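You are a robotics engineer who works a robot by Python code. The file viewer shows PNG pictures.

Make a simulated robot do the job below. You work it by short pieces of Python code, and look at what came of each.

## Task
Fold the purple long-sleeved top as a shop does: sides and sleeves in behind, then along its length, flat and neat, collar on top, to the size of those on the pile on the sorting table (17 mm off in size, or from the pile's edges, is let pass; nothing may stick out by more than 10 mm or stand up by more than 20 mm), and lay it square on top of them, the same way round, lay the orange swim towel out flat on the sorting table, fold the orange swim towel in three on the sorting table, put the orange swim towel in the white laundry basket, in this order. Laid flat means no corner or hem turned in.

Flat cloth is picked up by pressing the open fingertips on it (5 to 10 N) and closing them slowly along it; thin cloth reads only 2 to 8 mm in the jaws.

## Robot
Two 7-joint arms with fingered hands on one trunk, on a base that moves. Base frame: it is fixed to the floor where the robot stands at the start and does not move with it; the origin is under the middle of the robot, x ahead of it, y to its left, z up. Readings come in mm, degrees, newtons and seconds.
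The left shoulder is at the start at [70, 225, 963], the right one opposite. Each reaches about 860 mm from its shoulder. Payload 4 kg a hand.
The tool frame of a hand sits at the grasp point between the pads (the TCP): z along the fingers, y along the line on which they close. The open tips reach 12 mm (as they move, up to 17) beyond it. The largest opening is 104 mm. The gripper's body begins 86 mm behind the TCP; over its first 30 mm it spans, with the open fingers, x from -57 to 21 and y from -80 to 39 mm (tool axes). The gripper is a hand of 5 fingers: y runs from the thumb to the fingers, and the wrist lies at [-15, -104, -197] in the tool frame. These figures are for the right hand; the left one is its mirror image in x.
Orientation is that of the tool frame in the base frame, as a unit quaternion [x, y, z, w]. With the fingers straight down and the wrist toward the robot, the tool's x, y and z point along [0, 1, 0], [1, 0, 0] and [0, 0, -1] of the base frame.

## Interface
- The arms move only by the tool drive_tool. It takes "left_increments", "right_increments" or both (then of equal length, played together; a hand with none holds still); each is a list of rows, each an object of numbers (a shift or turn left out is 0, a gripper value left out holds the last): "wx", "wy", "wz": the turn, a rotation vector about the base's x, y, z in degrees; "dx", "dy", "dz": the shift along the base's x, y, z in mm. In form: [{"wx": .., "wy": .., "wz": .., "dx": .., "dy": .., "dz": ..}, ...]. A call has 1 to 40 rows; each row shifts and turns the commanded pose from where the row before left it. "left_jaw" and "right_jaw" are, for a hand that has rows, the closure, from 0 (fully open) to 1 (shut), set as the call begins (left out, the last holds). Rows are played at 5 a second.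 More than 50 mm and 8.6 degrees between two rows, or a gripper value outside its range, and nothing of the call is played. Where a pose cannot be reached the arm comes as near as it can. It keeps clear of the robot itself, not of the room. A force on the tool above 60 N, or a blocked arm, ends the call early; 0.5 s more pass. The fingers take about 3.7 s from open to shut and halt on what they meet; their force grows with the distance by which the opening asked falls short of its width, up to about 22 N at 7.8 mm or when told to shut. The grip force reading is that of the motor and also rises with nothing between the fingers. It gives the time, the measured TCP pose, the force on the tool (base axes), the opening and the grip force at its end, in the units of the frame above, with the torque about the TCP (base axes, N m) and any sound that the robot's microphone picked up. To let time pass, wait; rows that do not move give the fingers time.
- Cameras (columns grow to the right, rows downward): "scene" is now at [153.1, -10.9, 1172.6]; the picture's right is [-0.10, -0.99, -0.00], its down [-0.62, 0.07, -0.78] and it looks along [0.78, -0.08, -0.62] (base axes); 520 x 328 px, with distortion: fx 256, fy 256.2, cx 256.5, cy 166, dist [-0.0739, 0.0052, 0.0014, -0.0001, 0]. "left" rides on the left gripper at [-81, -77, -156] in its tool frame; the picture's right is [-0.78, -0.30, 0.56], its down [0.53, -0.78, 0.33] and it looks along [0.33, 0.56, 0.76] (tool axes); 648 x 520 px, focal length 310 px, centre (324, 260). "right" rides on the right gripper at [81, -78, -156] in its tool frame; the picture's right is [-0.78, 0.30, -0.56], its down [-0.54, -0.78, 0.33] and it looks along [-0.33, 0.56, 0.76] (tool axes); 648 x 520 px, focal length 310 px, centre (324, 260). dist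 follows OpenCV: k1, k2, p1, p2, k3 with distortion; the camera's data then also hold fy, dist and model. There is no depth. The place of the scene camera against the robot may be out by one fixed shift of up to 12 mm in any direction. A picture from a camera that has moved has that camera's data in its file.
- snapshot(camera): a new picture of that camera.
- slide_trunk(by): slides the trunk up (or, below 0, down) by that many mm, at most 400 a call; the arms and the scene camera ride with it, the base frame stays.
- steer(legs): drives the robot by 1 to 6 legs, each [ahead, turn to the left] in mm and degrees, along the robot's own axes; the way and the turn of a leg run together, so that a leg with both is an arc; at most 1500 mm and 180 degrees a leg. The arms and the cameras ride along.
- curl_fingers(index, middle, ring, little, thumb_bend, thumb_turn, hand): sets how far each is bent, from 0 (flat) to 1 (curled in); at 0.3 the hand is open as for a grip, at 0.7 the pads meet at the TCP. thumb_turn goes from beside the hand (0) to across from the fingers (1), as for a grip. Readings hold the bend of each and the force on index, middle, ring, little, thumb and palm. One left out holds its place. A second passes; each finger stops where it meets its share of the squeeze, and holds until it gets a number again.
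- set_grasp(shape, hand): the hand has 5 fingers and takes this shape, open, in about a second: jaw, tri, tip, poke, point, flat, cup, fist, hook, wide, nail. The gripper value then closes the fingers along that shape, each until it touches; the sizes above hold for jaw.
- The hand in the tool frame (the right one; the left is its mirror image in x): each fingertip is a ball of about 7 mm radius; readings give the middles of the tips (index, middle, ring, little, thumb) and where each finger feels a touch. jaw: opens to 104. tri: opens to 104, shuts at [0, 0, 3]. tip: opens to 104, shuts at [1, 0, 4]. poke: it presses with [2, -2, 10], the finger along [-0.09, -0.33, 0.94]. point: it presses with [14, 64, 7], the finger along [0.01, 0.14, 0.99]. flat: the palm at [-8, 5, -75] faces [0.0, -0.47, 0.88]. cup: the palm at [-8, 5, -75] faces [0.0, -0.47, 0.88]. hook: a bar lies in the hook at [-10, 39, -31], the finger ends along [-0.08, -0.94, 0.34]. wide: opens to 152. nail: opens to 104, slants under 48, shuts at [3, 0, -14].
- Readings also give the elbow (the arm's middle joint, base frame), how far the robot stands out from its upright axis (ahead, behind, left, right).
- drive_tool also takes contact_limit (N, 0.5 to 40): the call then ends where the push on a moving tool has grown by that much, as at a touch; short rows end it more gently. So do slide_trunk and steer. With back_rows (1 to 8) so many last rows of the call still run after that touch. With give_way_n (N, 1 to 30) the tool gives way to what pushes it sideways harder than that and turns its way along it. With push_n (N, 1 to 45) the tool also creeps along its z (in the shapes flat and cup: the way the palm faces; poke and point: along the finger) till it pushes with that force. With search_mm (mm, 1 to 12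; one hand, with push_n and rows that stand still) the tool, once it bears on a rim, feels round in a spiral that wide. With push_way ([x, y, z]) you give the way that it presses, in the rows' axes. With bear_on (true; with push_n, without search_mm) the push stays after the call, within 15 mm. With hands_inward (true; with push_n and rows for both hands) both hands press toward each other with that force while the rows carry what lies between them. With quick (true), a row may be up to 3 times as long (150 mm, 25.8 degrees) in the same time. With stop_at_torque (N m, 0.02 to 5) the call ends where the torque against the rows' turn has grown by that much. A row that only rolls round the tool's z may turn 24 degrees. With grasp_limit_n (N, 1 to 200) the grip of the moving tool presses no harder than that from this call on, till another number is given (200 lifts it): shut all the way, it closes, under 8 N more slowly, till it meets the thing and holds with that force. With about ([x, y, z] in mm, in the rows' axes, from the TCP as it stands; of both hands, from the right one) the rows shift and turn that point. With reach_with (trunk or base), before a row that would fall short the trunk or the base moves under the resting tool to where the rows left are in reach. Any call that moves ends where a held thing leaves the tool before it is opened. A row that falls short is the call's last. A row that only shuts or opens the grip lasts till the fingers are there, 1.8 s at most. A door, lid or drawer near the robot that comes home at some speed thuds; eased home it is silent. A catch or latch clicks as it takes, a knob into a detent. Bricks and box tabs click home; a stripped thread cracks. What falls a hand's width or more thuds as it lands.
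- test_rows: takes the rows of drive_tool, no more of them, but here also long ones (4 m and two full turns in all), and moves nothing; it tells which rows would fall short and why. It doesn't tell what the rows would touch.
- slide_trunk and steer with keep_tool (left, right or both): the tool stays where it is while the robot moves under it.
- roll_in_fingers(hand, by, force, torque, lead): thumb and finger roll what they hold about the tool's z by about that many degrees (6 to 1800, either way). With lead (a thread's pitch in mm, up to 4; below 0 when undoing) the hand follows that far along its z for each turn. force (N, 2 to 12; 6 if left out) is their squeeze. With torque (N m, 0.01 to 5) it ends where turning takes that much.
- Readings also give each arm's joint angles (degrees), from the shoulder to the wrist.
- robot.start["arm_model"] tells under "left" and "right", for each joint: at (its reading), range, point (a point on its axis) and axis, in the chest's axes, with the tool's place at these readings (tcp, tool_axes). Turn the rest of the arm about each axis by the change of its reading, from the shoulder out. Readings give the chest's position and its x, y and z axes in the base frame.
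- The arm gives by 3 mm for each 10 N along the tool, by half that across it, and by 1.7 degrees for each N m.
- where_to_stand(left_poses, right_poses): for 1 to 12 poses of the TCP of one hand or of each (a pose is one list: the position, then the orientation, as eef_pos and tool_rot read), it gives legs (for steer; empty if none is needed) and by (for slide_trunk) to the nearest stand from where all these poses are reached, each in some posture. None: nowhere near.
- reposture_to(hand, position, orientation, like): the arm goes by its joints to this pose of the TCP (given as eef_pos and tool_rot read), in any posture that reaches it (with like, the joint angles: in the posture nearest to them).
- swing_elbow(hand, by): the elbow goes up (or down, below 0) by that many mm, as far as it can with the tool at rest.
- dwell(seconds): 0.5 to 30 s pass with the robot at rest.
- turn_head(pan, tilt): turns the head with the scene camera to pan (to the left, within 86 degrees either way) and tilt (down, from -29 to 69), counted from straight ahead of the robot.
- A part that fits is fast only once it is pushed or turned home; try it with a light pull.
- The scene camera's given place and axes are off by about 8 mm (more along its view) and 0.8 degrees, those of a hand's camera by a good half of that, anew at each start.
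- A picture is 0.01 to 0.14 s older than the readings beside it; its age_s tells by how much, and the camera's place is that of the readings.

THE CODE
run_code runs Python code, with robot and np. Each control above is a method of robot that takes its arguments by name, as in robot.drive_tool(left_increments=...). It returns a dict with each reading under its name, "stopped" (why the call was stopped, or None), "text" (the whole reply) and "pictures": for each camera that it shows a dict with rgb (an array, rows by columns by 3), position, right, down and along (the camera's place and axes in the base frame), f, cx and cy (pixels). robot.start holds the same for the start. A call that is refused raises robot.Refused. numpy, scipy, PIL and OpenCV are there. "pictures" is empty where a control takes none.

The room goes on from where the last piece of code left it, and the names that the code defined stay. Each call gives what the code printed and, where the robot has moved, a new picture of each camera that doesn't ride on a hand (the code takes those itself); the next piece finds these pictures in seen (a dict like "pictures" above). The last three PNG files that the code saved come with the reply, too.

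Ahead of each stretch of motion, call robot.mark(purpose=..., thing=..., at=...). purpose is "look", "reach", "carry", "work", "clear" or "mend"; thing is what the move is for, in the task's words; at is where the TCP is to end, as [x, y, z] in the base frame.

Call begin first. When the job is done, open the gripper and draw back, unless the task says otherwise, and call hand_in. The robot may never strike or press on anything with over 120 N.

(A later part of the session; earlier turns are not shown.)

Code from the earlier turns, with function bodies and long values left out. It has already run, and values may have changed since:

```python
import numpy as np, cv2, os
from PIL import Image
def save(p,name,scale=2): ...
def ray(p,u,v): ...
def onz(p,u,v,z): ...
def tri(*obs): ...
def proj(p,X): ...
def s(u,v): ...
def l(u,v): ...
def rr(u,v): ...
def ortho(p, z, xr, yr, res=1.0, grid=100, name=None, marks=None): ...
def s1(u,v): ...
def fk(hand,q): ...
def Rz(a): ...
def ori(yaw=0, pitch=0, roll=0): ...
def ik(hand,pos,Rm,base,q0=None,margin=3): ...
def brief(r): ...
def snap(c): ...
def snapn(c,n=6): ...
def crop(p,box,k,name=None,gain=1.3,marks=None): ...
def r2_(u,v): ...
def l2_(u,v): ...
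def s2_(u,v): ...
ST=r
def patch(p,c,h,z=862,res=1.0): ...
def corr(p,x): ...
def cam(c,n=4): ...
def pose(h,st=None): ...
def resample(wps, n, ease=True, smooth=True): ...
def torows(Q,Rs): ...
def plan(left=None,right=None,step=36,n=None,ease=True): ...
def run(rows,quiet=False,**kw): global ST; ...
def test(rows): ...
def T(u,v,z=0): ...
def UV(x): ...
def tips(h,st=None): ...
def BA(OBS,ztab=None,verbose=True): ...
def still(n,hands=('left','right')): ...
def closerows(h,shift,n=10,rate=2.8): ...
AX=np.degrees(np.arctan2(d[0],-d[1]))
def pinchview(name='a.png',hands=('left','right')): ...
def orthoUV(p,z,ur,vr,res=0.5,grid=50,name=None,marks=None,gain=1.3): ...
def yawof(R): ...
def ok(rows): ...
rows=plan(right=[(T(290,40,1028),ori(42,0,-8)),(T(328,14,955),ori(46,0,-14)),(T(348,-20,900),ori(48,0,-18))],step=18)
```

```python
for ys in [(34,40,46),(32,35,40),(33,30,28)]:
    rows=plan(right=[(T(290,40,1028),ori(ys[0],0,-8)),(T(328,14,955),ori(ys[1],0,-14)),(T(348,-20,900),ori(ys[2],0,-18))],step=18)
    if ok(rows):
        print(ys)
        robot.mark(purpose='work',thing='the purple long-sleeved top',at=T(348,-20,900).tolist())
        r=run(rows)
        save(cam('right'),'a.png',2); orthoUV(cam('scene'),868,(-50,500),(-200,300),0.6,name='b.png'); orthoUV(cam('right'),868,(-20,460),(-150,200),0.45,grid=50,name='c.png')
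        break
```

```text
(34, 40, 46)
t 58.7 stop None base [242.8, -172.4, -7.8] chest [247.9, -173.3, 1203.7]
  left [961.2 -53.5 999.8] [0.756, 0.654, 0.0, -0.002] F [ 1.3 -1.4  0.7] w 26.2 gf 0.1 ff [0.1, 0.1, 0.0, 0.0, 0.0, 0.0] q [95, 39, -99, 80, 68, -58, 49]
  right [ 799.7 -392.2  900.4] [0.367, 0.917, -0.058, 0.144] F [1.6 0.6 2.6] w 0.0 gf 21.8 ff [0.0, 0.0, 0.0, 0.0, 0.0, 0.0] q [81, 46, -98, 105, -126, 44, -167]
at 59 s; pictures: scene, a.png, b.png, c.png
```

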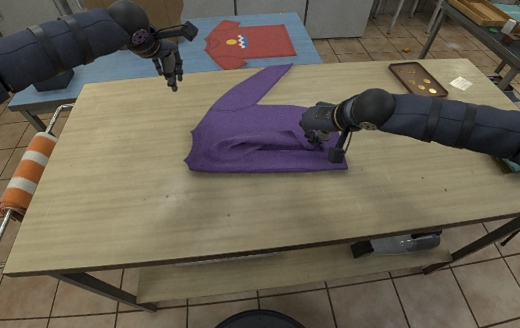

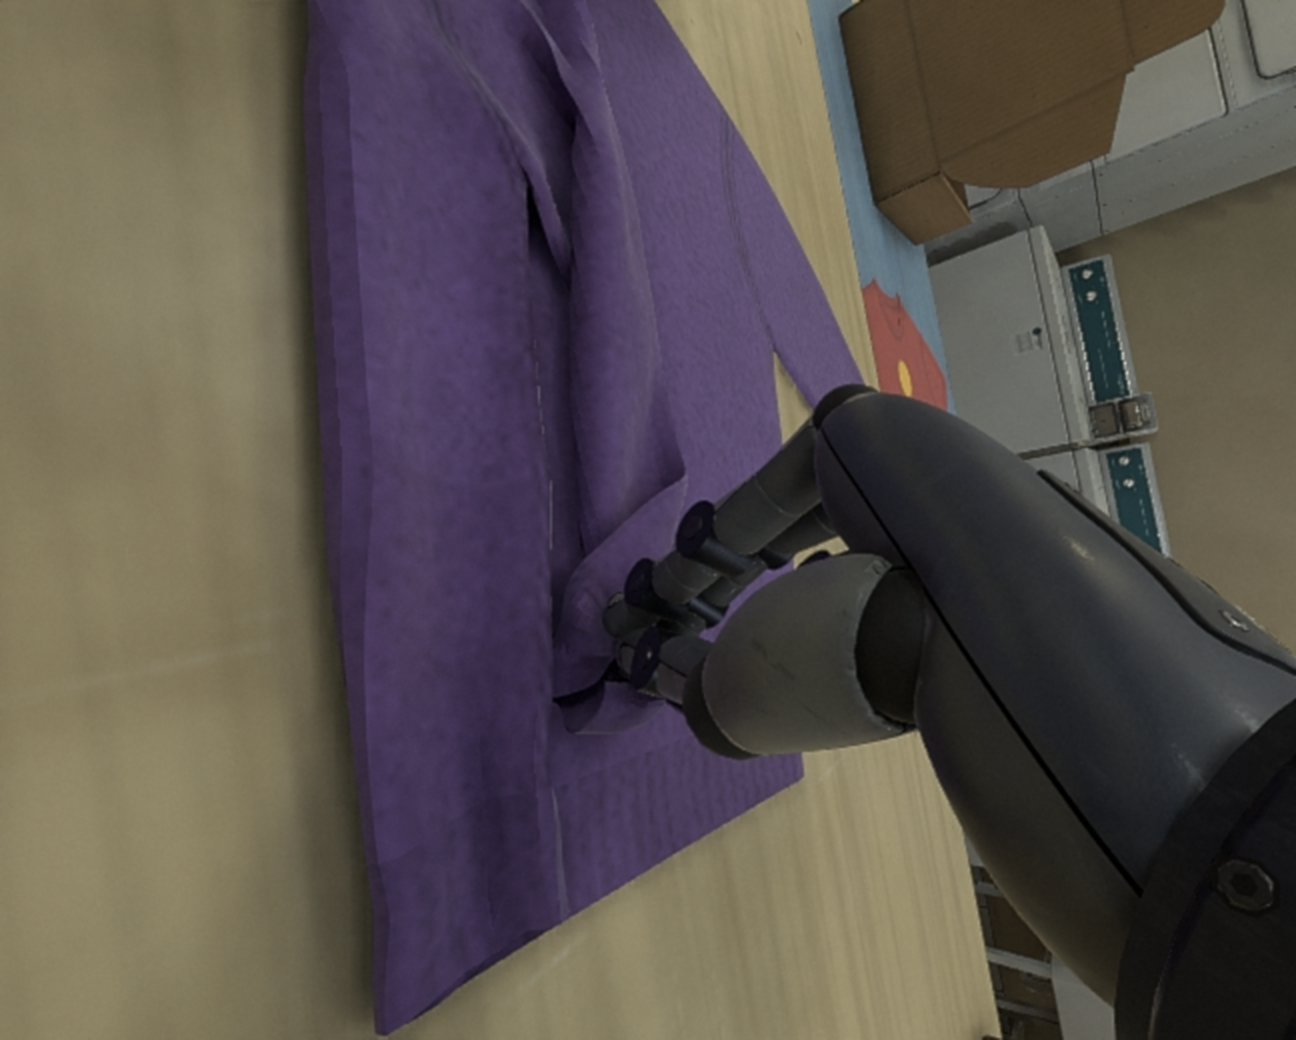

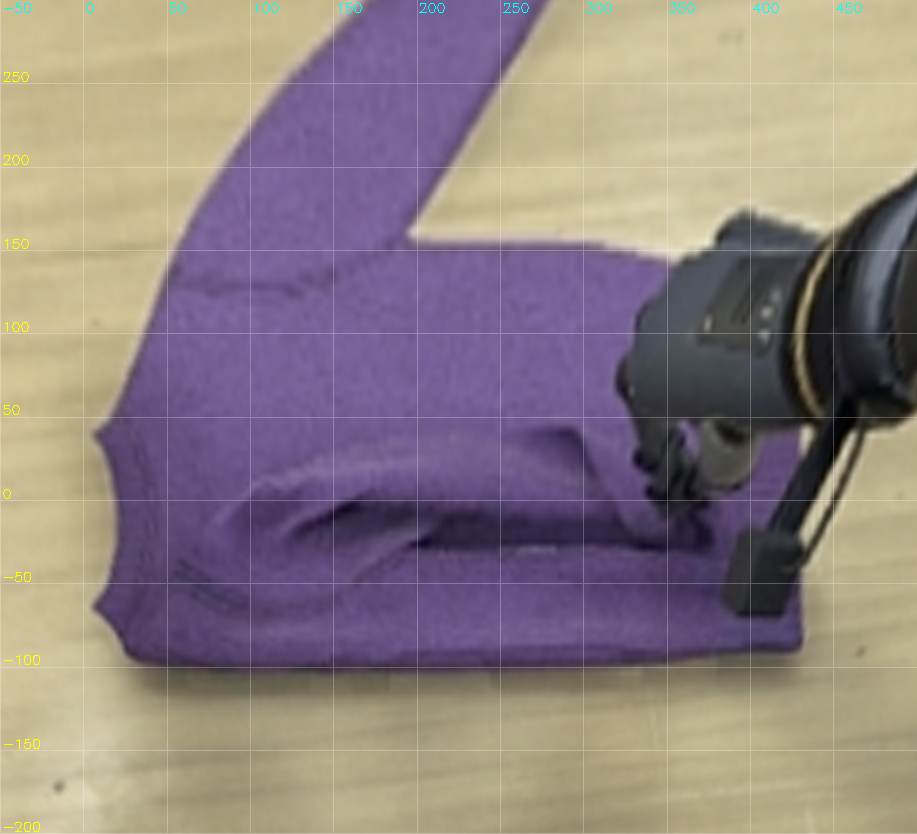

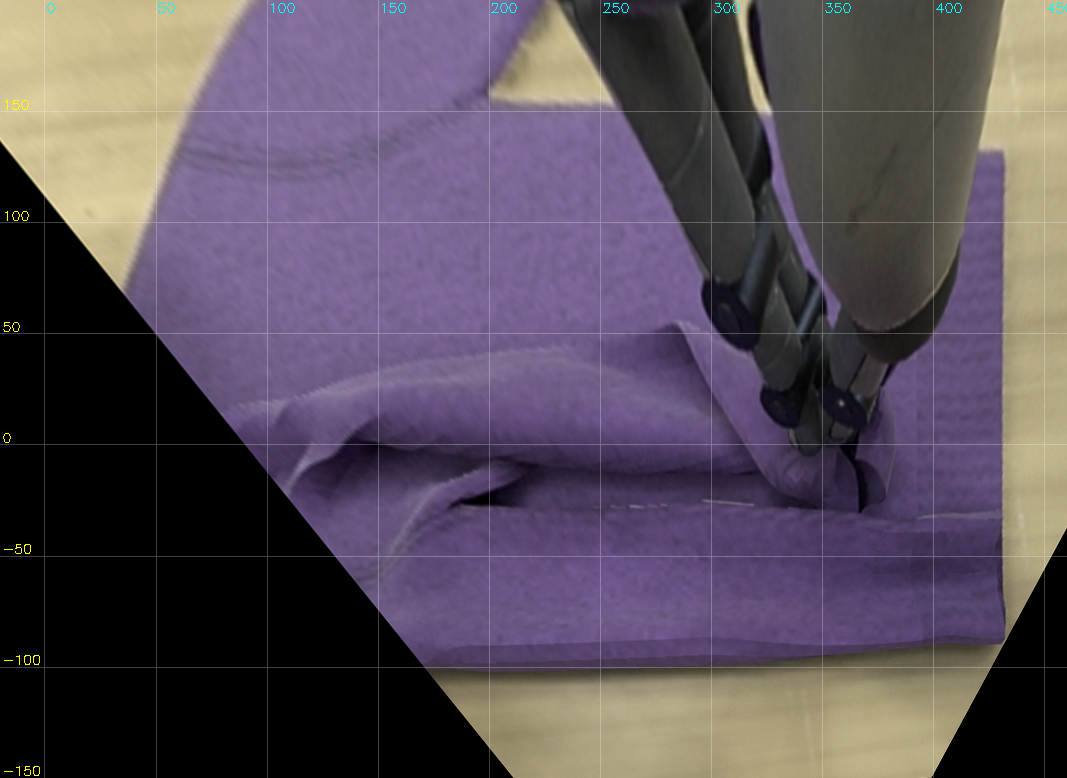

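```python
robot.mark(purpose='clear',thing='the purple long-sleeved top',at=T(375,-5,970).tolist())
r=run(plan(right=[(T(357,-28,886),ori(45,0,-16))],n=3),quiet=True)
r=run(still(4,('right',)),right_jaw=0.72,quiet=True)
rows=plan(right=[(T(364,-28,915),ori(42,0,-14)),(T(395,5,975),ori(25,0,-6))],n=6)
if ok(rows): r=run(rows)
save(cam('right'),'a.png',2); orthoUV(cam('scene'),868,(-50,500),(-200,420),0.6,name='b.png'); orthoUV(cam('right'),868,(-20,460),(-150,200),0.45,grid=50,name='c.png');
```

```text
t 62.7 stop None base [242.8, -172.4, -7.8] chest [248.0, -173.3, 1203.7]
  left [961.3 -53.5 999.7] [0.756, 0.654, 0.0, -0.002] F [ 1.4 -1.3  0.7] w 26.2 gf 0.1 ff [0.0, 0.0, 0.0, 0.0, 0.0, 0.0] q [95, 39, -99, 80, 68, -58, 49]
  right [ 817.6 -442.2  975.1] [0.536, 0.843, -0.028, 0.042] F [0.4 2.6 1. ] w 27.8 gf 0.0 ff [0.0, 0.0, 0.0, 0.0, 0.0, 0.1] q [87, 50, -92, 100, -111, 54, -158]
at 63 s; pictures: scene, a.png, b.png, c.png
```

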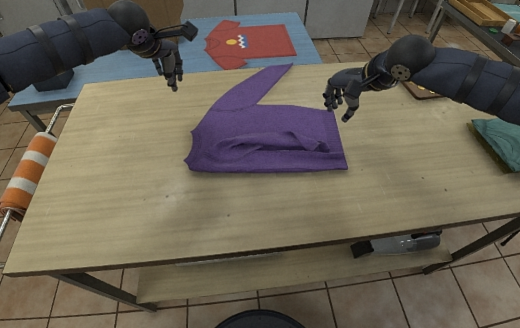

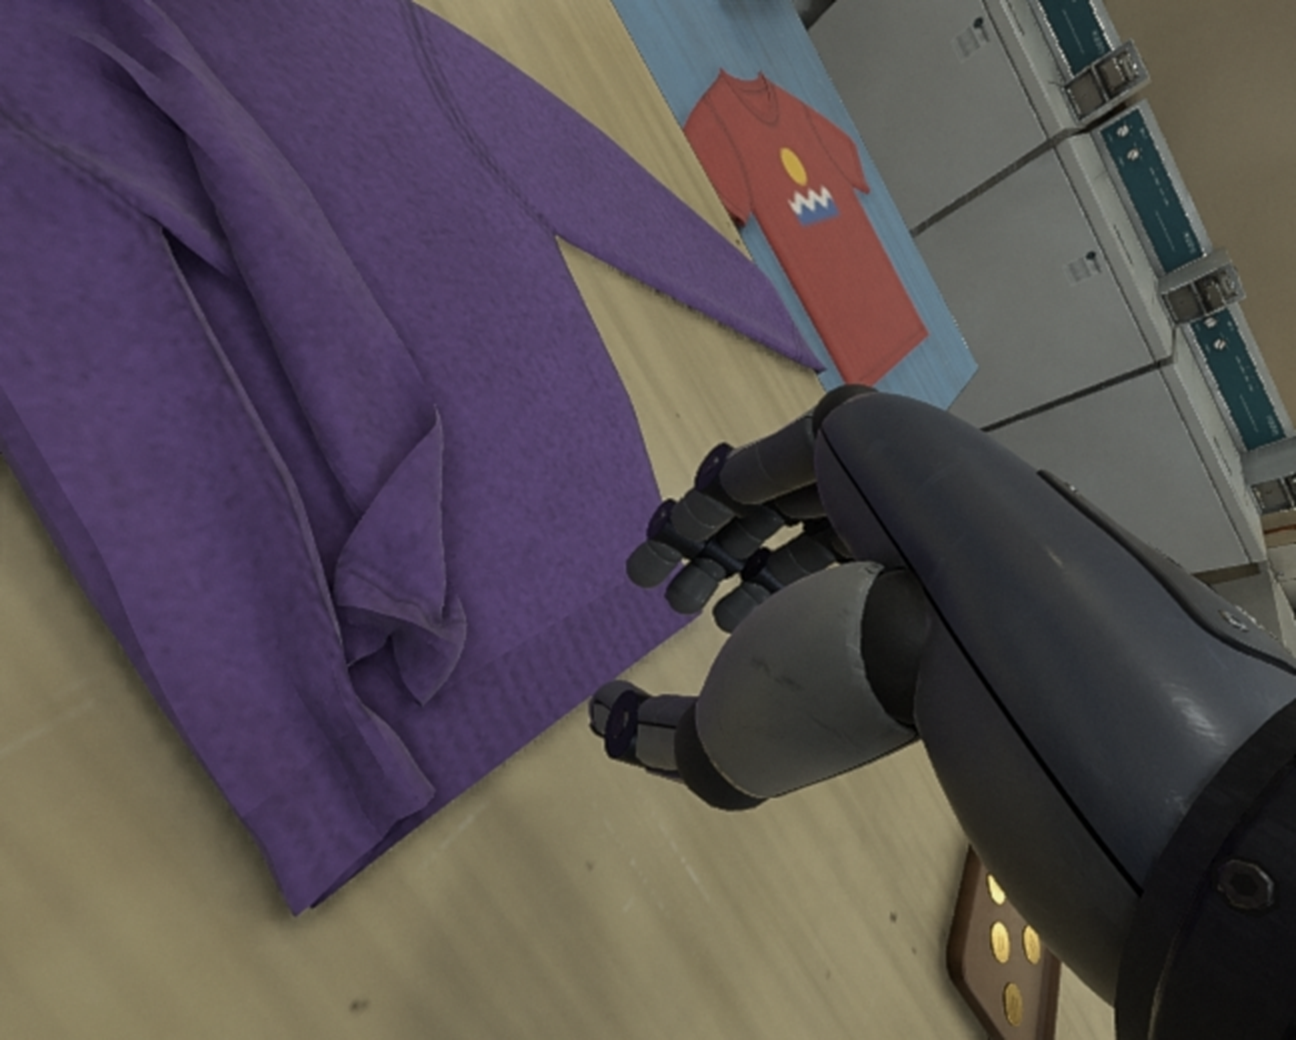

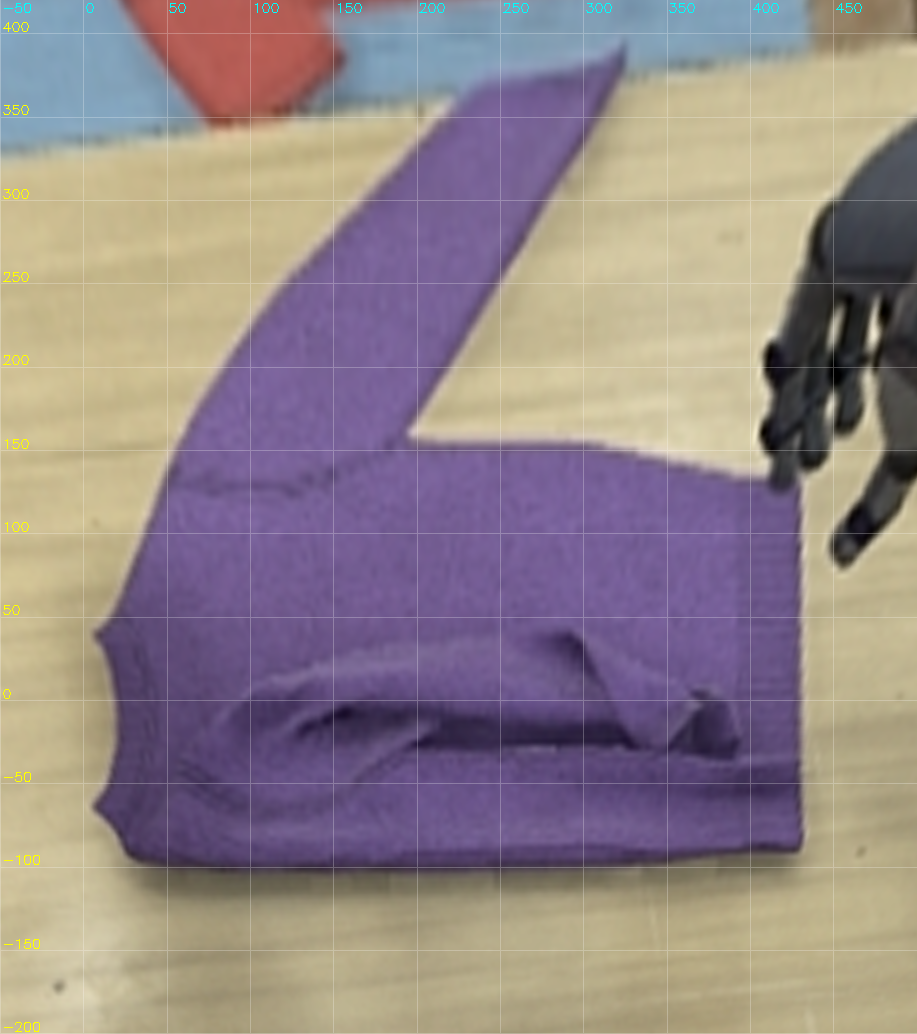

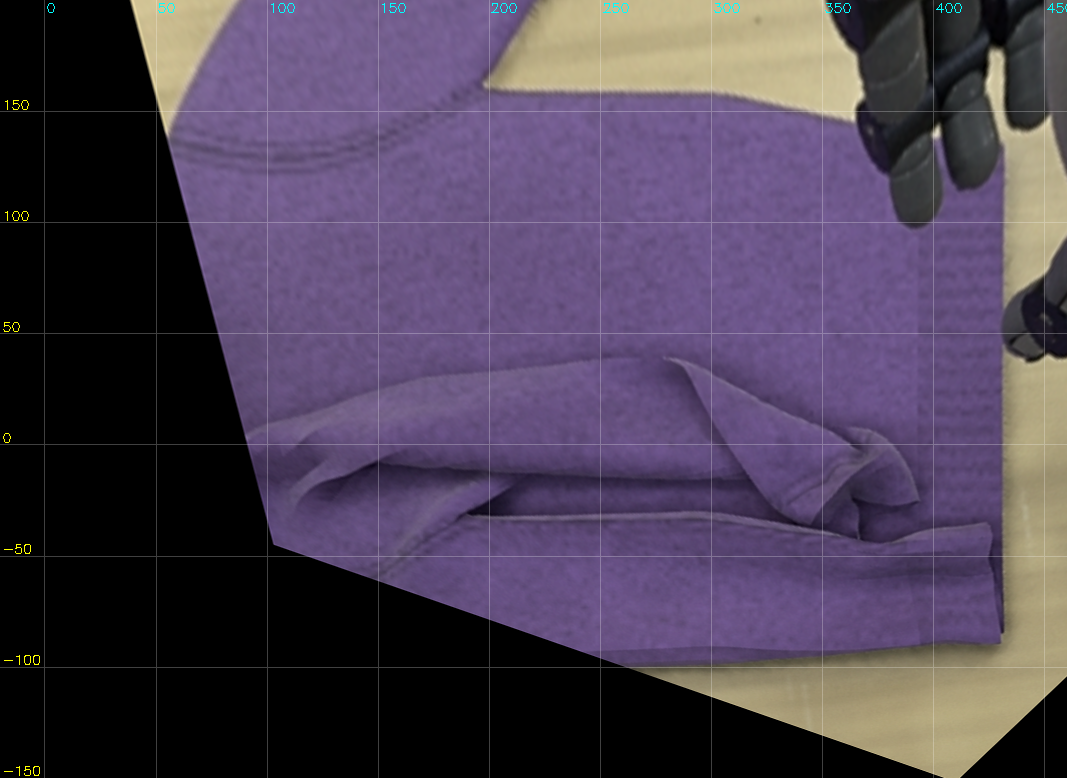

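```python
pA=cam('right',6)
robot.mark(purpose='reach',thing='the purple long-sleeved top',at=T(376,118,905).tolist())
ST=robot.steer(legs=[[28,-14]]); brief(ST)
pB=cam('right',6); pBl=cam('left',6)
rows=plan(left=[(T(116,188,903),ori(AX,0))],right=[(T(376,118,903),ori(AX,0))],step=30)
if ok(rows):
    r=run(rows,left_jaw=0.66,right_jaw=0.72)
    pl=cam('left',6); pr=cam('right',6)
    a=orthoUV(pl,864,(20,260),(80,300),0.35,grid=20,marks=tips('left')); b=orthoUV(pr,864,(260,480),(0,220),0.35,grid=20,marks=tips('right'))
    Image.fromarray(np.hstack([a,b])).save('a.png')
    orthoUV(cam('scene'),866,(-50,500),(-200,420),0.6,name='b.png')
```

```text
t 64.1 stop None base [274.7, -179.2, -22.1] chest [274.2, -179.1, 1203.7]
  left [ 995.1 -238.9 1000.3] [0.832, 0.555, 0.0, -0.002] F [ 0.6 -2.  -0.3] w 26.2 gf 0.1 ff [0.0, 0.1, 0.0, 0.0, 0.0, 0.0] q [95, 39, -99, 80, 68, -58, 49]
  right [ 760.4 -580.2  975.9] [0.64, 0.767, -0.034, 0.04] F [1.2 1.1 1. ] w 27.8 gf 0.1 ff [0.1, 0.1, 0.1, 0.1, 0.1, 0.0] q [87, 50, -92, 100, -112, 54, -157]
t 66.3 stop None base [274.7, -179.2, -22.1] chest [274.0, -180.8, 1203.6]
  left [1039.4 -194.3  902.7] [0.758, 0.653, -0.002, -0.002] F [ 2.2 -1.3  1.5] w 34.2 gf 0.1 ff [0.0, 0.0, 0.0, 0.1, 0.1, 0.1] q [86, 37, -102, 69, 60, -52, 60]
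  right [ 932.1 -440.9  902.7] [0.757, 0.653, 0.001, 0.001] F [0.3 0.4 0.7] w 27.8 gf 0.1 ff [0.0, 0.0, 0.1, 0.0, 0.0, 0.0] q [80, 8, -92, 57, -123, 53, -134]
at 66 s; pictures: scene, a.png, b.png
```

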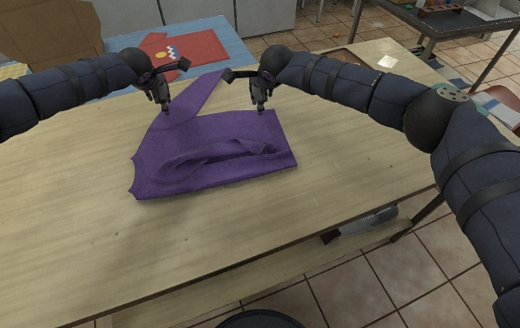

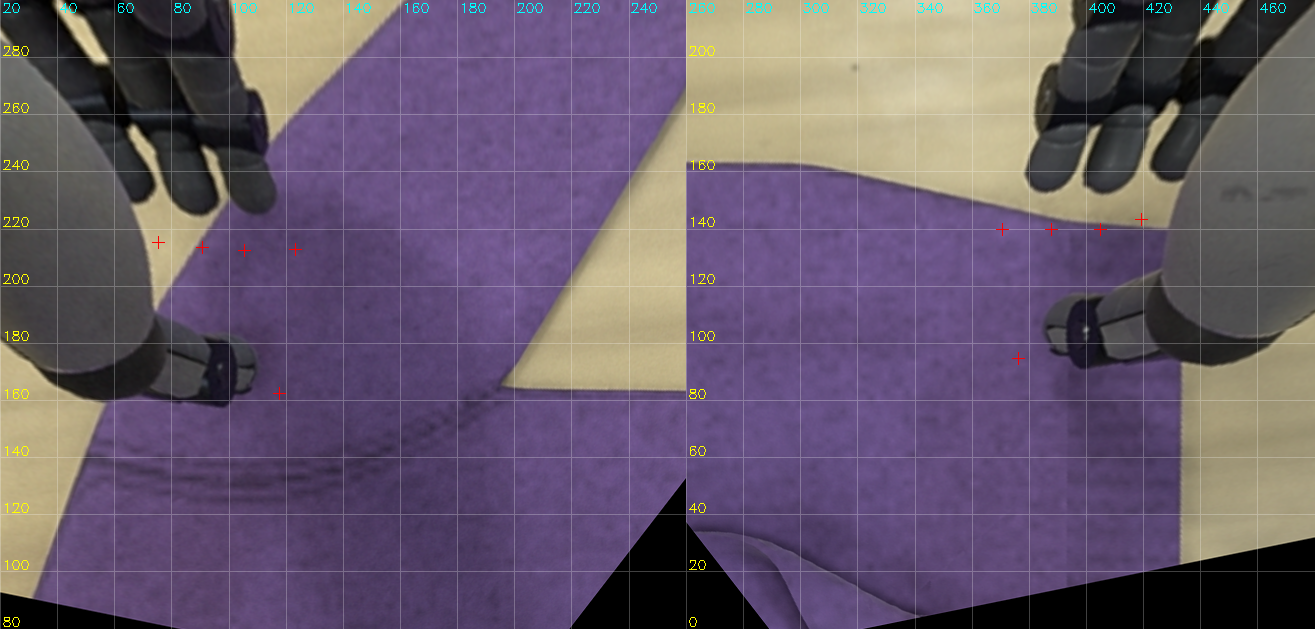

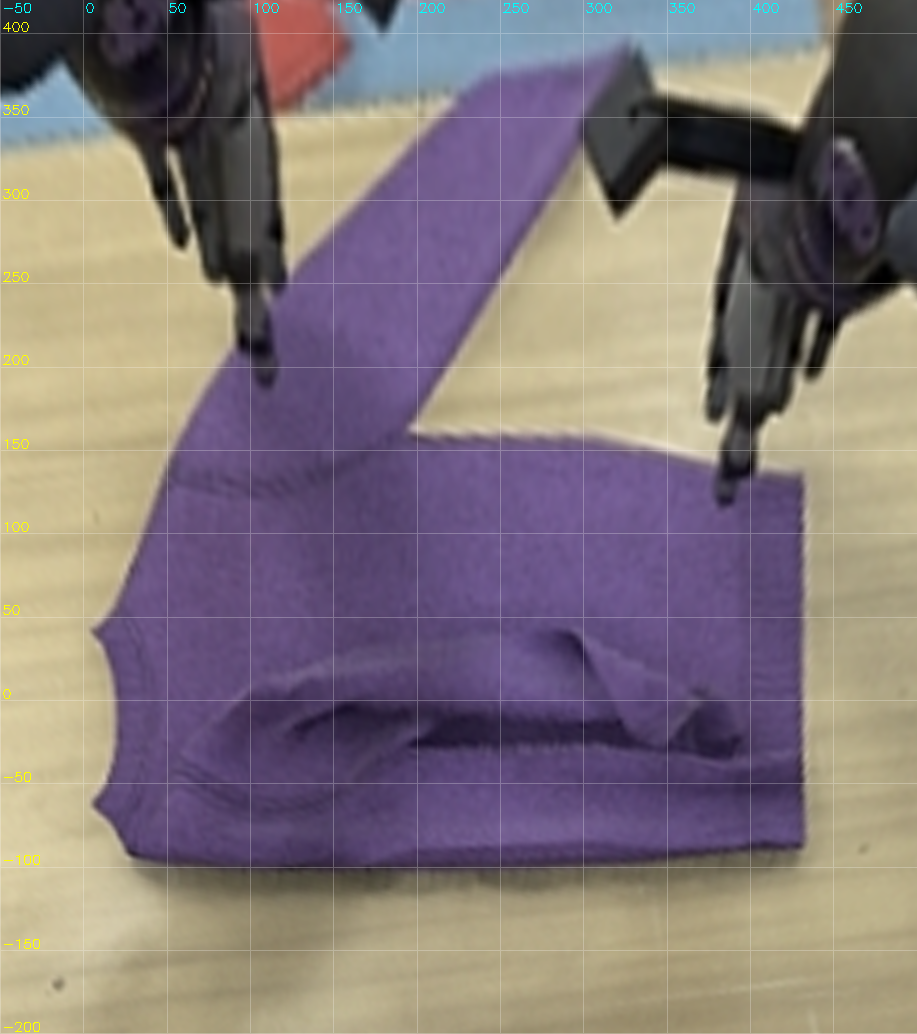

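```python
from scipy.ndimage import gaussian_filter, median_filter
def warpG(p,X,shape):
    g=np.asarray(p['rgb'],np.float32).mean(2)
    uv,zz=proj(p,X); H,W=g.shape
    valid=(zz/np.linalg.norm(X-np.array(p['position']),axis=1)>0.45)&(uv[:,0]>1)&(uv[:,0]<W-2)&(uv[:,1]>1)&(uv[:,1]<H-2)
    im=cv2.remap(np.log(g+5),uv[:,0].reshape(shape).astype(np.float32),uv[:,1].reshape(shape).astype(np.float32),cv2.INTER_CUBIC)
    return im,valid.reshape(shape)
def sweep(pairs,ur,vr,zs,res=1.0,win=6,TT=None,hp=4):
    TT=TT or T
    us=np.arange(ur[0],ur[1],res); vs=np.arange(vr[1],vr[0],-res); V,U=np.meshgrid(vs,us,indexing='ij')
    X0=TT(0,0,0)+U.ravel()[:,None]*(TT(1,0)-TT(0,0))+V.ravel()[:,None]*(TT(0,1)-TT(0,0))
    C=[]
    for z in zs:
        X=X0+[0,0,z]; acc=0;cnt=0
        for a,b in pairs:
            A,va=warpG(a,X,U.shape); B,vb=warpG(b,X,U.shape)
            A=gaussian_filter(A,.8)-gaussian_filter(A,hp); B=gaussian_filter(B,.8)-gaussian_filter(B,hp)
            n=gaussian_filter(A*B,win)/np.sqrt(gaussian_filter(A*A,win)*gaussian_filter(B*B,win)+1e-12)
            m=va&vb; acc=acc+n*m; cnt=cnt+m
        C.append(acc/np.maximum(cnt,1))
    C=np.array(C); Z=np.array(zs)[C.argmax(0)]; return us,vs,Z,C.max(0)
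def showZ(us,vs,Z,Cm,z0,z1,name,thr=0.45,k=2,stepmm=20):
    im=cv2.applyColorMap(np.clip((Z-z0)/(z1-z0)*255,0,255).astype(np.uint8),cv2.COLORMAP_TURBO)[...,::-1].copy(); im[Cm<thr]=60
    im=cv2.resize(im,None,fx=k,fy=k,interpolation=cv2.INTER_NEAREST); res=us[1]-us[0]; st=int(stepmm/res)
    for i in range(st//2,len(vs),st):
        for j in range(st//2,len(us),st):
            m=Cm[i-3:i+4,j-3:j+4]>thr
            if m.sum()>10: cv2.putText(im,str(int(round(np.median(Z[i-3:i+4,j-3:j+4][m])-z0))),(j*k-8,i*k+4),0,0.4,(255,255,255),1)
    for j,u in enumerate(us):
        if abs(u%50)<1e-6: cv2.putText(im,'|'+str(int(u)),(j*k,10),0,0.4,(0,255,255),1)
    for i,v in enumerate(vs):
        if abs(v%50)<1e-6: cv2.putText(im,'_'+str(int(v)),(0,i*k),0,0.4,(255,255,0),1)
    Image.fromarray(im).save(name)
us,vs,Z,Cm=sweep([(pA,pB)],(60,460),(-120,170),np.arange(855,905,1.0))
showZ(us,vs,Z,Cm,861,901,'a.png',k=3)
```

```text
at 66 s; pictures: a.png
```

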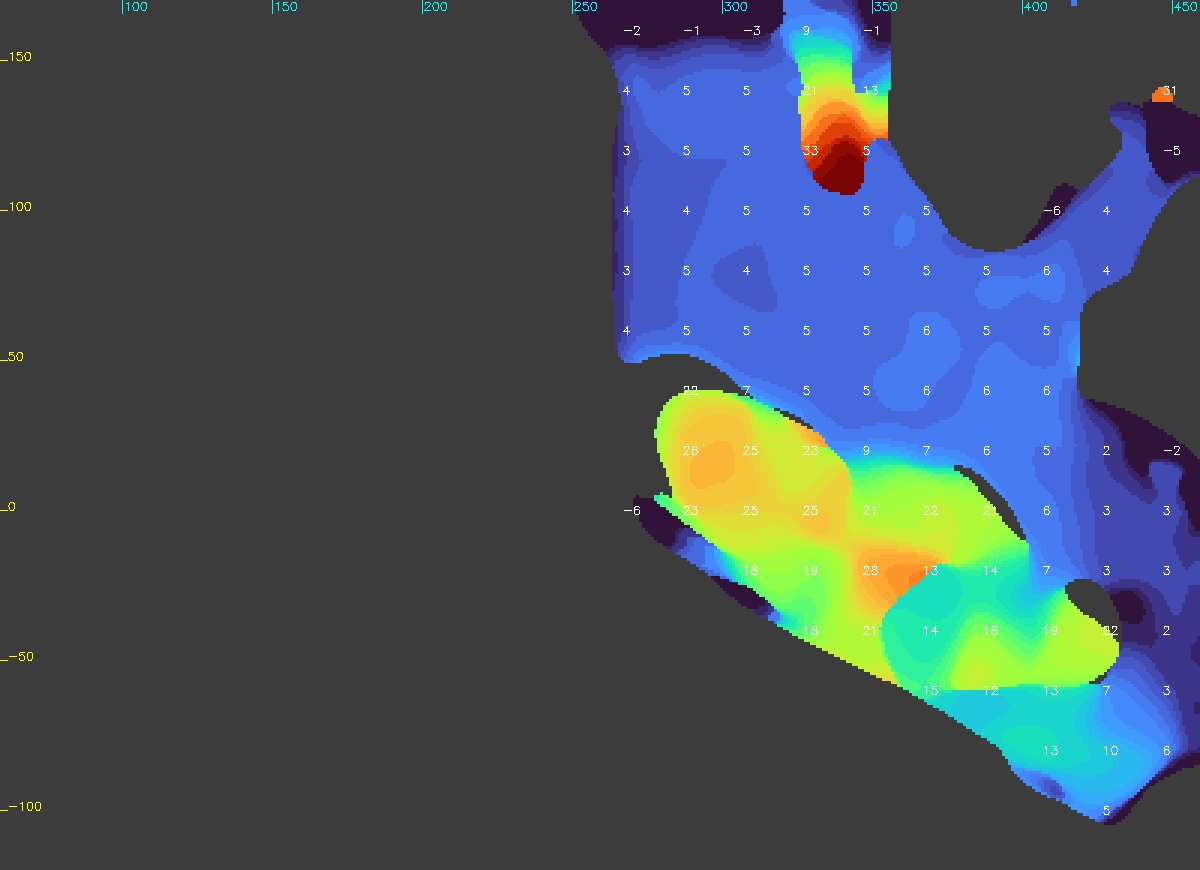

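```python
robot.mark(purpose='reach',thing='the purple long-sleeved top',at=T(374,117,873).tolist())
r=run(plan(left=[(T(114,188,880),ori(AX,1))],right=[(T(374,117.5,880),ori(AX,1))],n=3),quiet=True)
pr_=[dict(dz=-3.0),dict(dz=-3.0)]+[dict(dz=0.0)]*4
r=run({'left_increments':pr_,'right_increments':pr_},push_n=7)
robot.mark(purpose='work',thing='the purple long-sleeved top',at=T(376,100,893).tolist())
r=run({'left_increments':closerows('left',-17,n=9),'right_increments':closerows('right',-13,n=9)},push_n=7,left_jaw=1,right_jaw=1)
print(r['left_fingertips'],r['right_fingertips'],UV(pose('left')[0]),UV(pose('right')[0]))
r=run(plan(left=[(T(113,145,920),ori(AX,6))],right=[(T(375,98,893),ori(AX,8))],n=5))
pinchview('a.png'); save(cam('scene'),'b.png',3)
```

```text
t 68.8 stop None base [274.7, -179.2, -22.1] chest [273.0, -180.0, 1203.7]
  left [1039.6 -190.2  873. ] [0.758, 0.653, 0.006, 0.008] F [ 1.4 -1.   6.6] w 34.6 gf 0.1 ff [0.1, 0.0, 0.0, 0.0, 0.0, 0.0] q [82, 37, -102, 68, 55, -49, 64]
  right [ 931.7 -437.1  873.5] [0.757, 0.653, 0.003, 0.005] F [0.8 1.7 6.2] w 28.0 gf 0.0 ff [0.0, 0.0, 0.0, 0.0, 0.0, 0.0] q [77, 7, -93, 55, -125, 50, -133]
t 71.1 stop None base [274.7, -179.2, -22.1] chest [272.7, -180.2, 1203.6]
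  left [1023.1 -189.1  873.1] [0.758, 0.652, 0.007, 0.009] F [ 0.4 -1.8  6.3] w 0.0 gf 22.0 ff [0.1, 0.0, 0.0, 0.1, 0.0, 0.0] q [82, 39, -102, 73, 52, -51, 67]
  right [ 918.8 -435.4  872.8] [0.756, 0.654, 0.004, 0.007] F [1.9 2.1 6. ] w 0.0 gf 22.1 ff [0.1, 0.0, 0.0, 0.0, 0.0, 0.0] q [77, 10, -94, 60, -127, 51, -129]
[[-5.2, 4.4, 5.7], [12.3, 1.2, 3.9], [27.0, -0.3, 1.4], [42.6, 0.6, -11.8], [0.7, -7.8, 3.6]] [[6.0, 1.7, 3.6], [-11.1, 2.0, 3.1], [-27.5, 0.4, 0.8], [-42.2, 0.5, -11.9], [-2.1, -1.2, 2.7]] [114.5 171. ] [373.5 103.9]
t 72.6 stop None base [274.7, -179.2, -22.1] chest [274.5, -180.4, 1203.6]
  left [ 997.6 -182.7  915.5] [0.755, 0.654, 0.034, 0.037] F [ 2.2 -1.3  1.4] w 0.0 gf 22.0 ff [0.1, 0.0, 0.0, 0.0, 0.1, 0.1] q [85, 45, -101, 88, 44, -58, 75]
  right [ 913.6 -437.   890.8] [0.755, 0.652, 0.046, 0.049] F [1.5 2.5 0.1] w 0.0 gf 13.6 ff [0.1, 0.0, 0.0, 0.0, 0.0, 0.0] q [78, 15, -94, 71, -138, 51, -119]
at 73 s; pictures: scene, a.png, b.png
```

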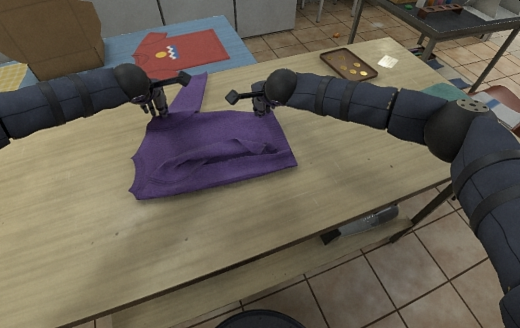

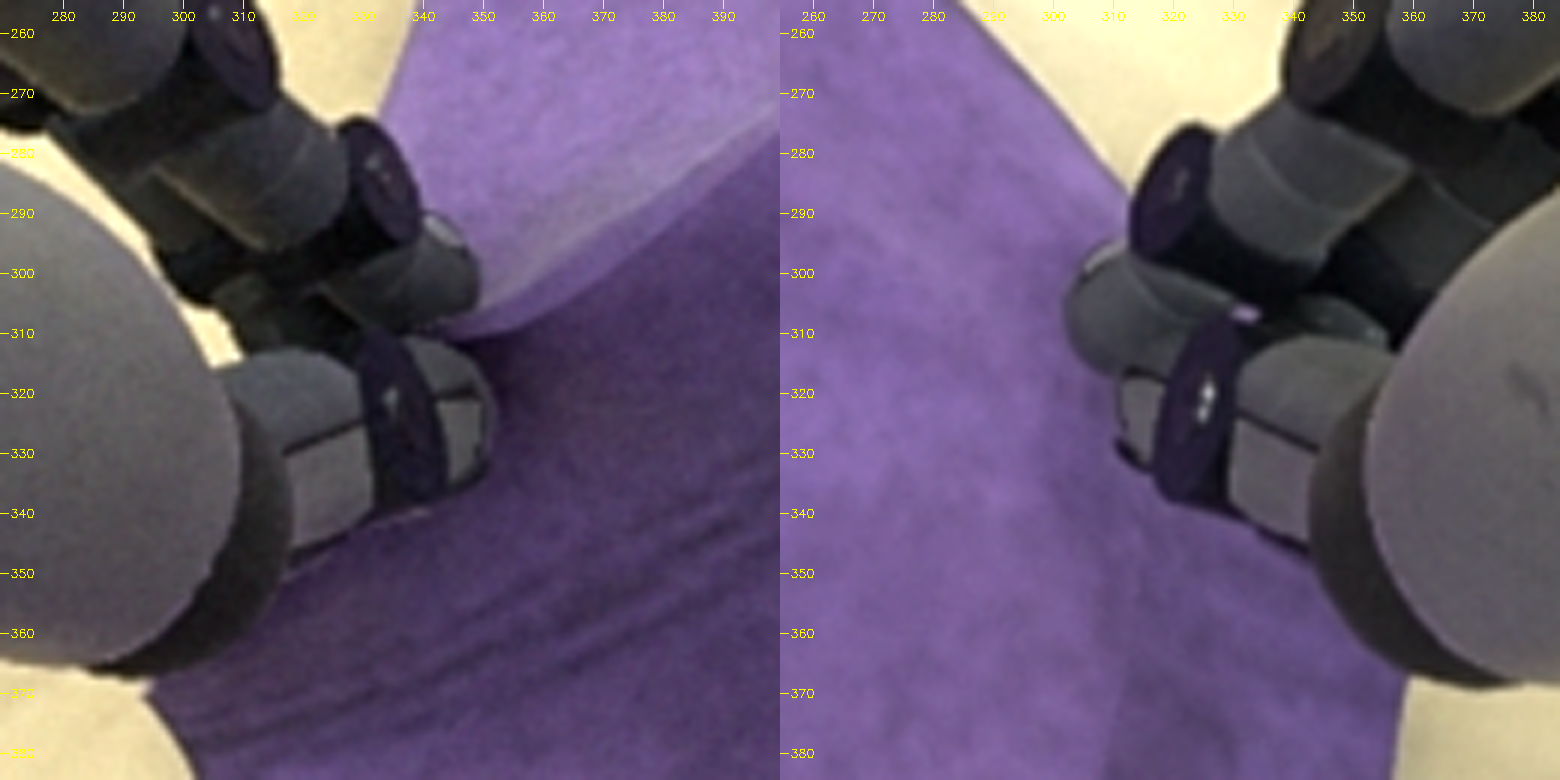

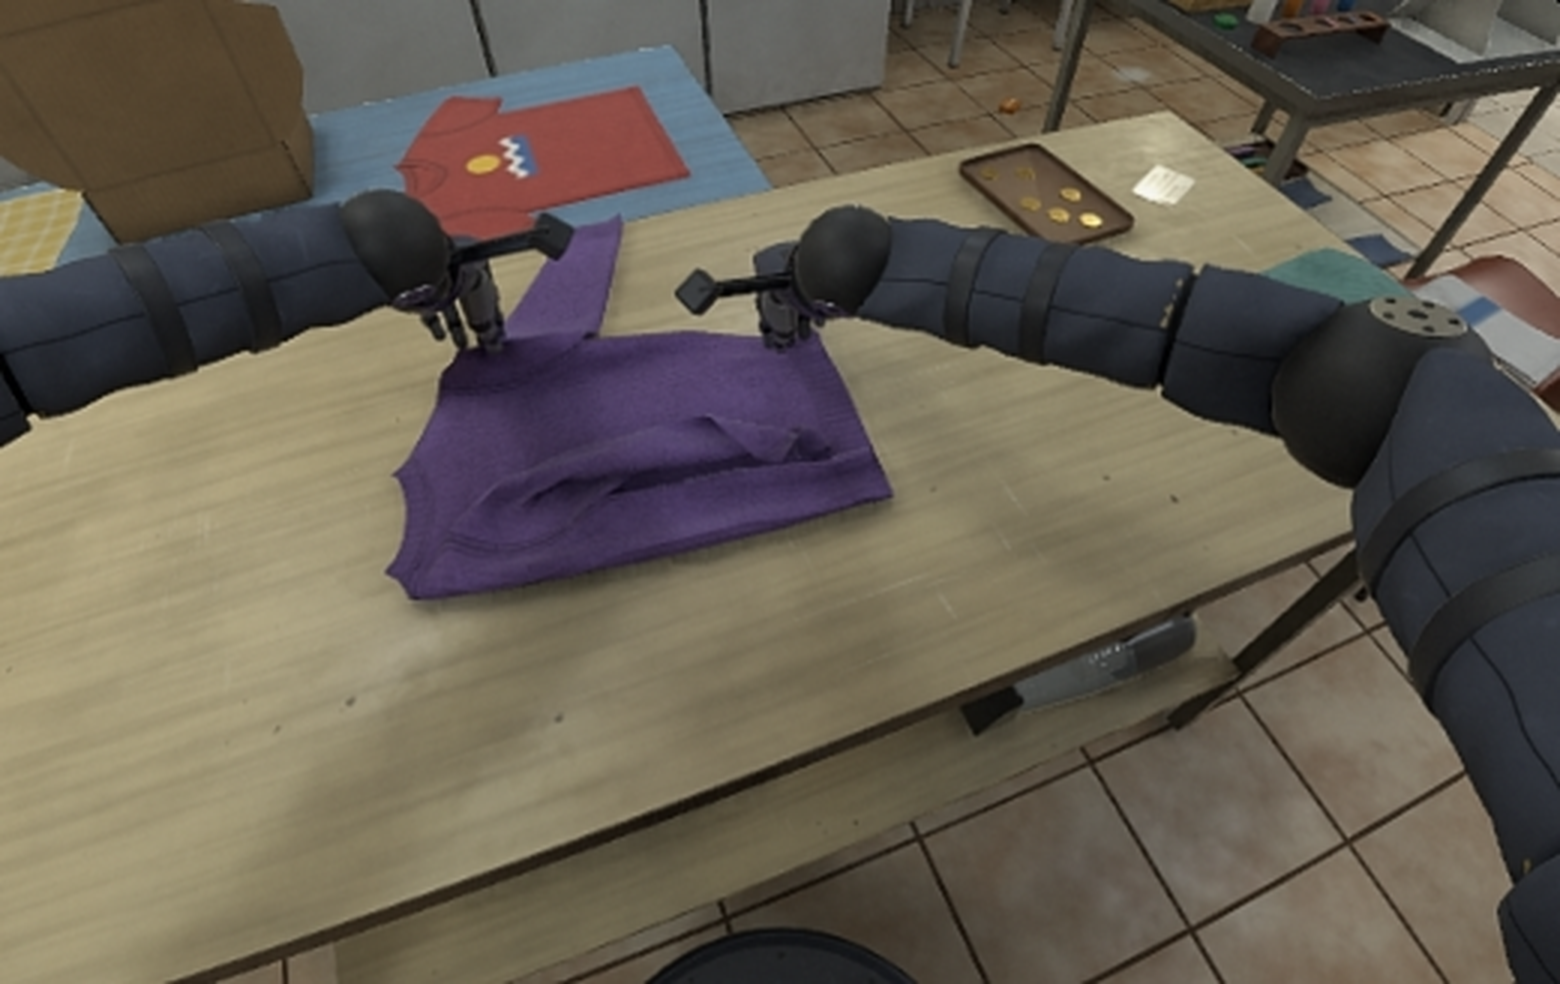

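```python
p=cam('right',6); save(p,'a.png',2)
orthoUV(p,866,(240,480),(0,200),0.3,grid=20,marks=tips('right'),name='b.png'); print(ST['right_fingertips'])
```

```text
[[6.0, 1.7, 3.6], [-10.0, 3.4, 3.6], [-27.5, 0.4, 0.8], [-42.2, 0.5, -11.9], [-2.1, -1.2, 2.7]]
at 73 s; pictures: a.png, b.png
```

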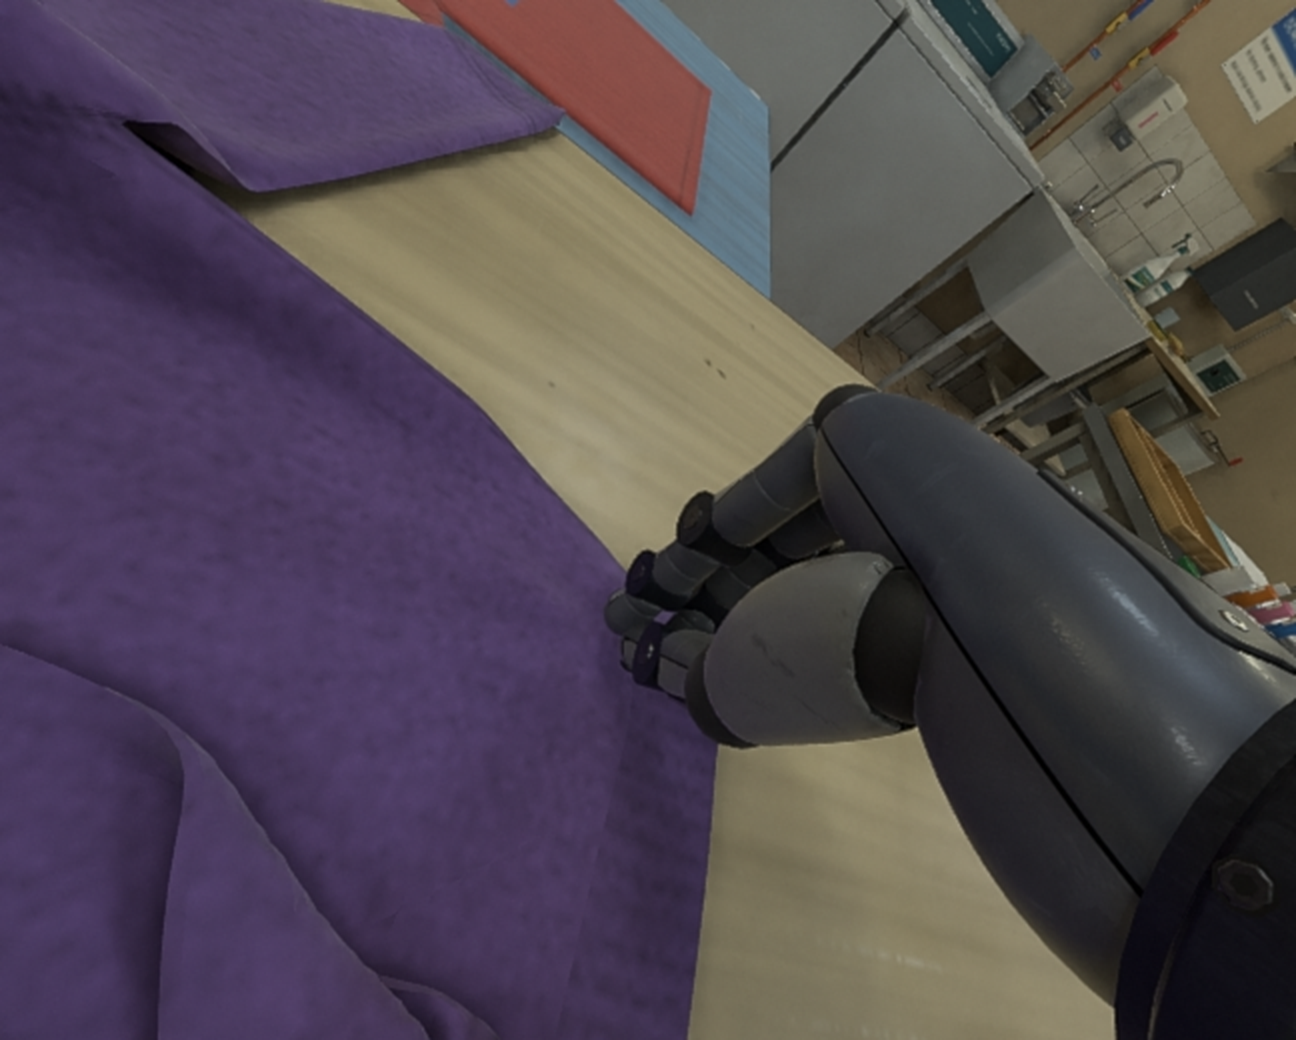

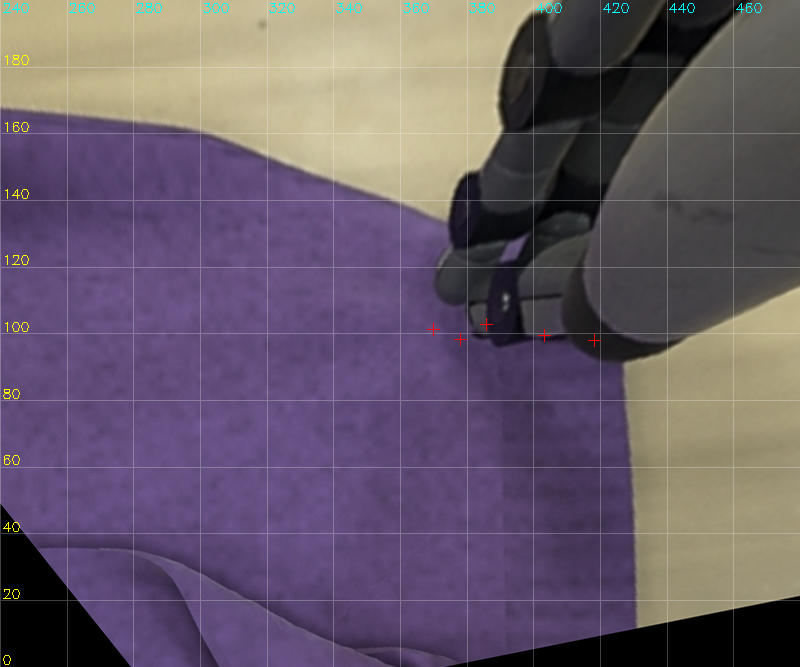

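```python
def gap(h):
    f=np.array(ST[h+'_fingertips']); return round(float(max(f[0,1],f[1,1])-f[4,1]),1)
robot.mark(purpose='mend',thing='the purple long-sleeved top',at=T(362,104,873).tolist())
r=run(plan(right=[(T(366,103,892),ori(AX,3)),(T(362,104,882),ori(AX,1))],n=6),right_jaw=0.69)
r=run({'right_increments':[dict(dz=-4.0),dict(dz=-3.0)]+[dict(dz=0.0)]*4},push_n=8.5)
print(UV(tips('right')).tolist()); pinchview('a.png',('right',))
r=run({'right_increments':closerows('right',-8,n=9,rate=2.0)},push_n=8.5,right_jaw=1)
print(r['right_fingertips'],gap('right'),UV(pose('right')[0])); pinchview('b.png',('right',))
```

```text
t 74.6 stop None base [274.7, -179.2, -22.1] chest [274.6, -180.2, 1203.6]
  left [ 997.9 -182.4  915.4] [0.755, 0.654, 0.034, 0.037] F [ 1.8 -1.7  1.6] w 0.0 gf 21.8 ff [0.0, 0.0, 0.0, 0.0, 0.0, 0.1] q [85, 45, -101, 88, 44, -58, 75]
  right [ 920.5 -423.1  881.5] [0.757, 0.653, 0.009, 0.009] F [2.7 1.6 1.5] w 30.8 gf 0.0 ff [0.0, 0.0, 0.0, 0.0, 0.1, 0.0] q [78, 9, -94, 62, -128, 52, -127]
t 76.3 stop None base [274.7, -179.2, -22.1] chest [273.5, -180.0, 1203.6]
  left [ 997.  -182.2  916. ] [0.755, 0.654, 0.034, 0.037] F [ 1.9 -1.5  1.7] w 0.0 gf 22.3 ff [0.1, 0.0, 0.0, 0.0, 0.0, 0.1] q [85, 45, -101, 88, 44, -58, 75]
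  right [ 919.9 -422.9  872.9] [0.757, 0.653, 0.009, 0.009] F [0.3 1.2 6.1] w 31.0 gf 3.4 ff [0.1, 0.0, 0.0, 0.0, 0.1, 0.0] q [77, 9, -94, 61, -129, 52, -127]
[[354.83320026657253, 123.58749655031393], [372.535984723802, 124.749471411361], [389.13783844723605, 121.41556602261568], [404.6628811032035, 123.47781311473756], [360.6309309288308, 82.83899609251613]]
t 78.9 stop None base [274.7, -179.2, -22.1] chest [273.5, -179.6, 1203.6]
  left [ 997.1 -181.8  916. ] [0.755, 0.654, 0.034, 0.037] F [ 1.4 -1.9  1.3] w 0.0 gf 21.9 ff [0.0, 0.0, 0.0, 0.0, 0.0, 0.0] q [85, 45, -101, 88, 44, -58, 75]
  right [ 913.5 -420.   872.4] [0.756, 0.654, 0.013, 0.012] F [2.4 2.  8.9] w 6.0 gf 21.7 ff [0.0, 0.0, 0.0, 0.0, 0.1, 0.0] q [77, 10, -94, 64, -130, 52, -124]
[[3.9, 9.9, 3.7], [-11.6, 10.4, 3.0], [-28.0, 4.6, 1.7], [-40.9, 7.3, -11.5], [0.1, -4.0, -0.5]] 14.4 [359.   96.4]
at 79 s; pictures: scene, a.png, b.png
```

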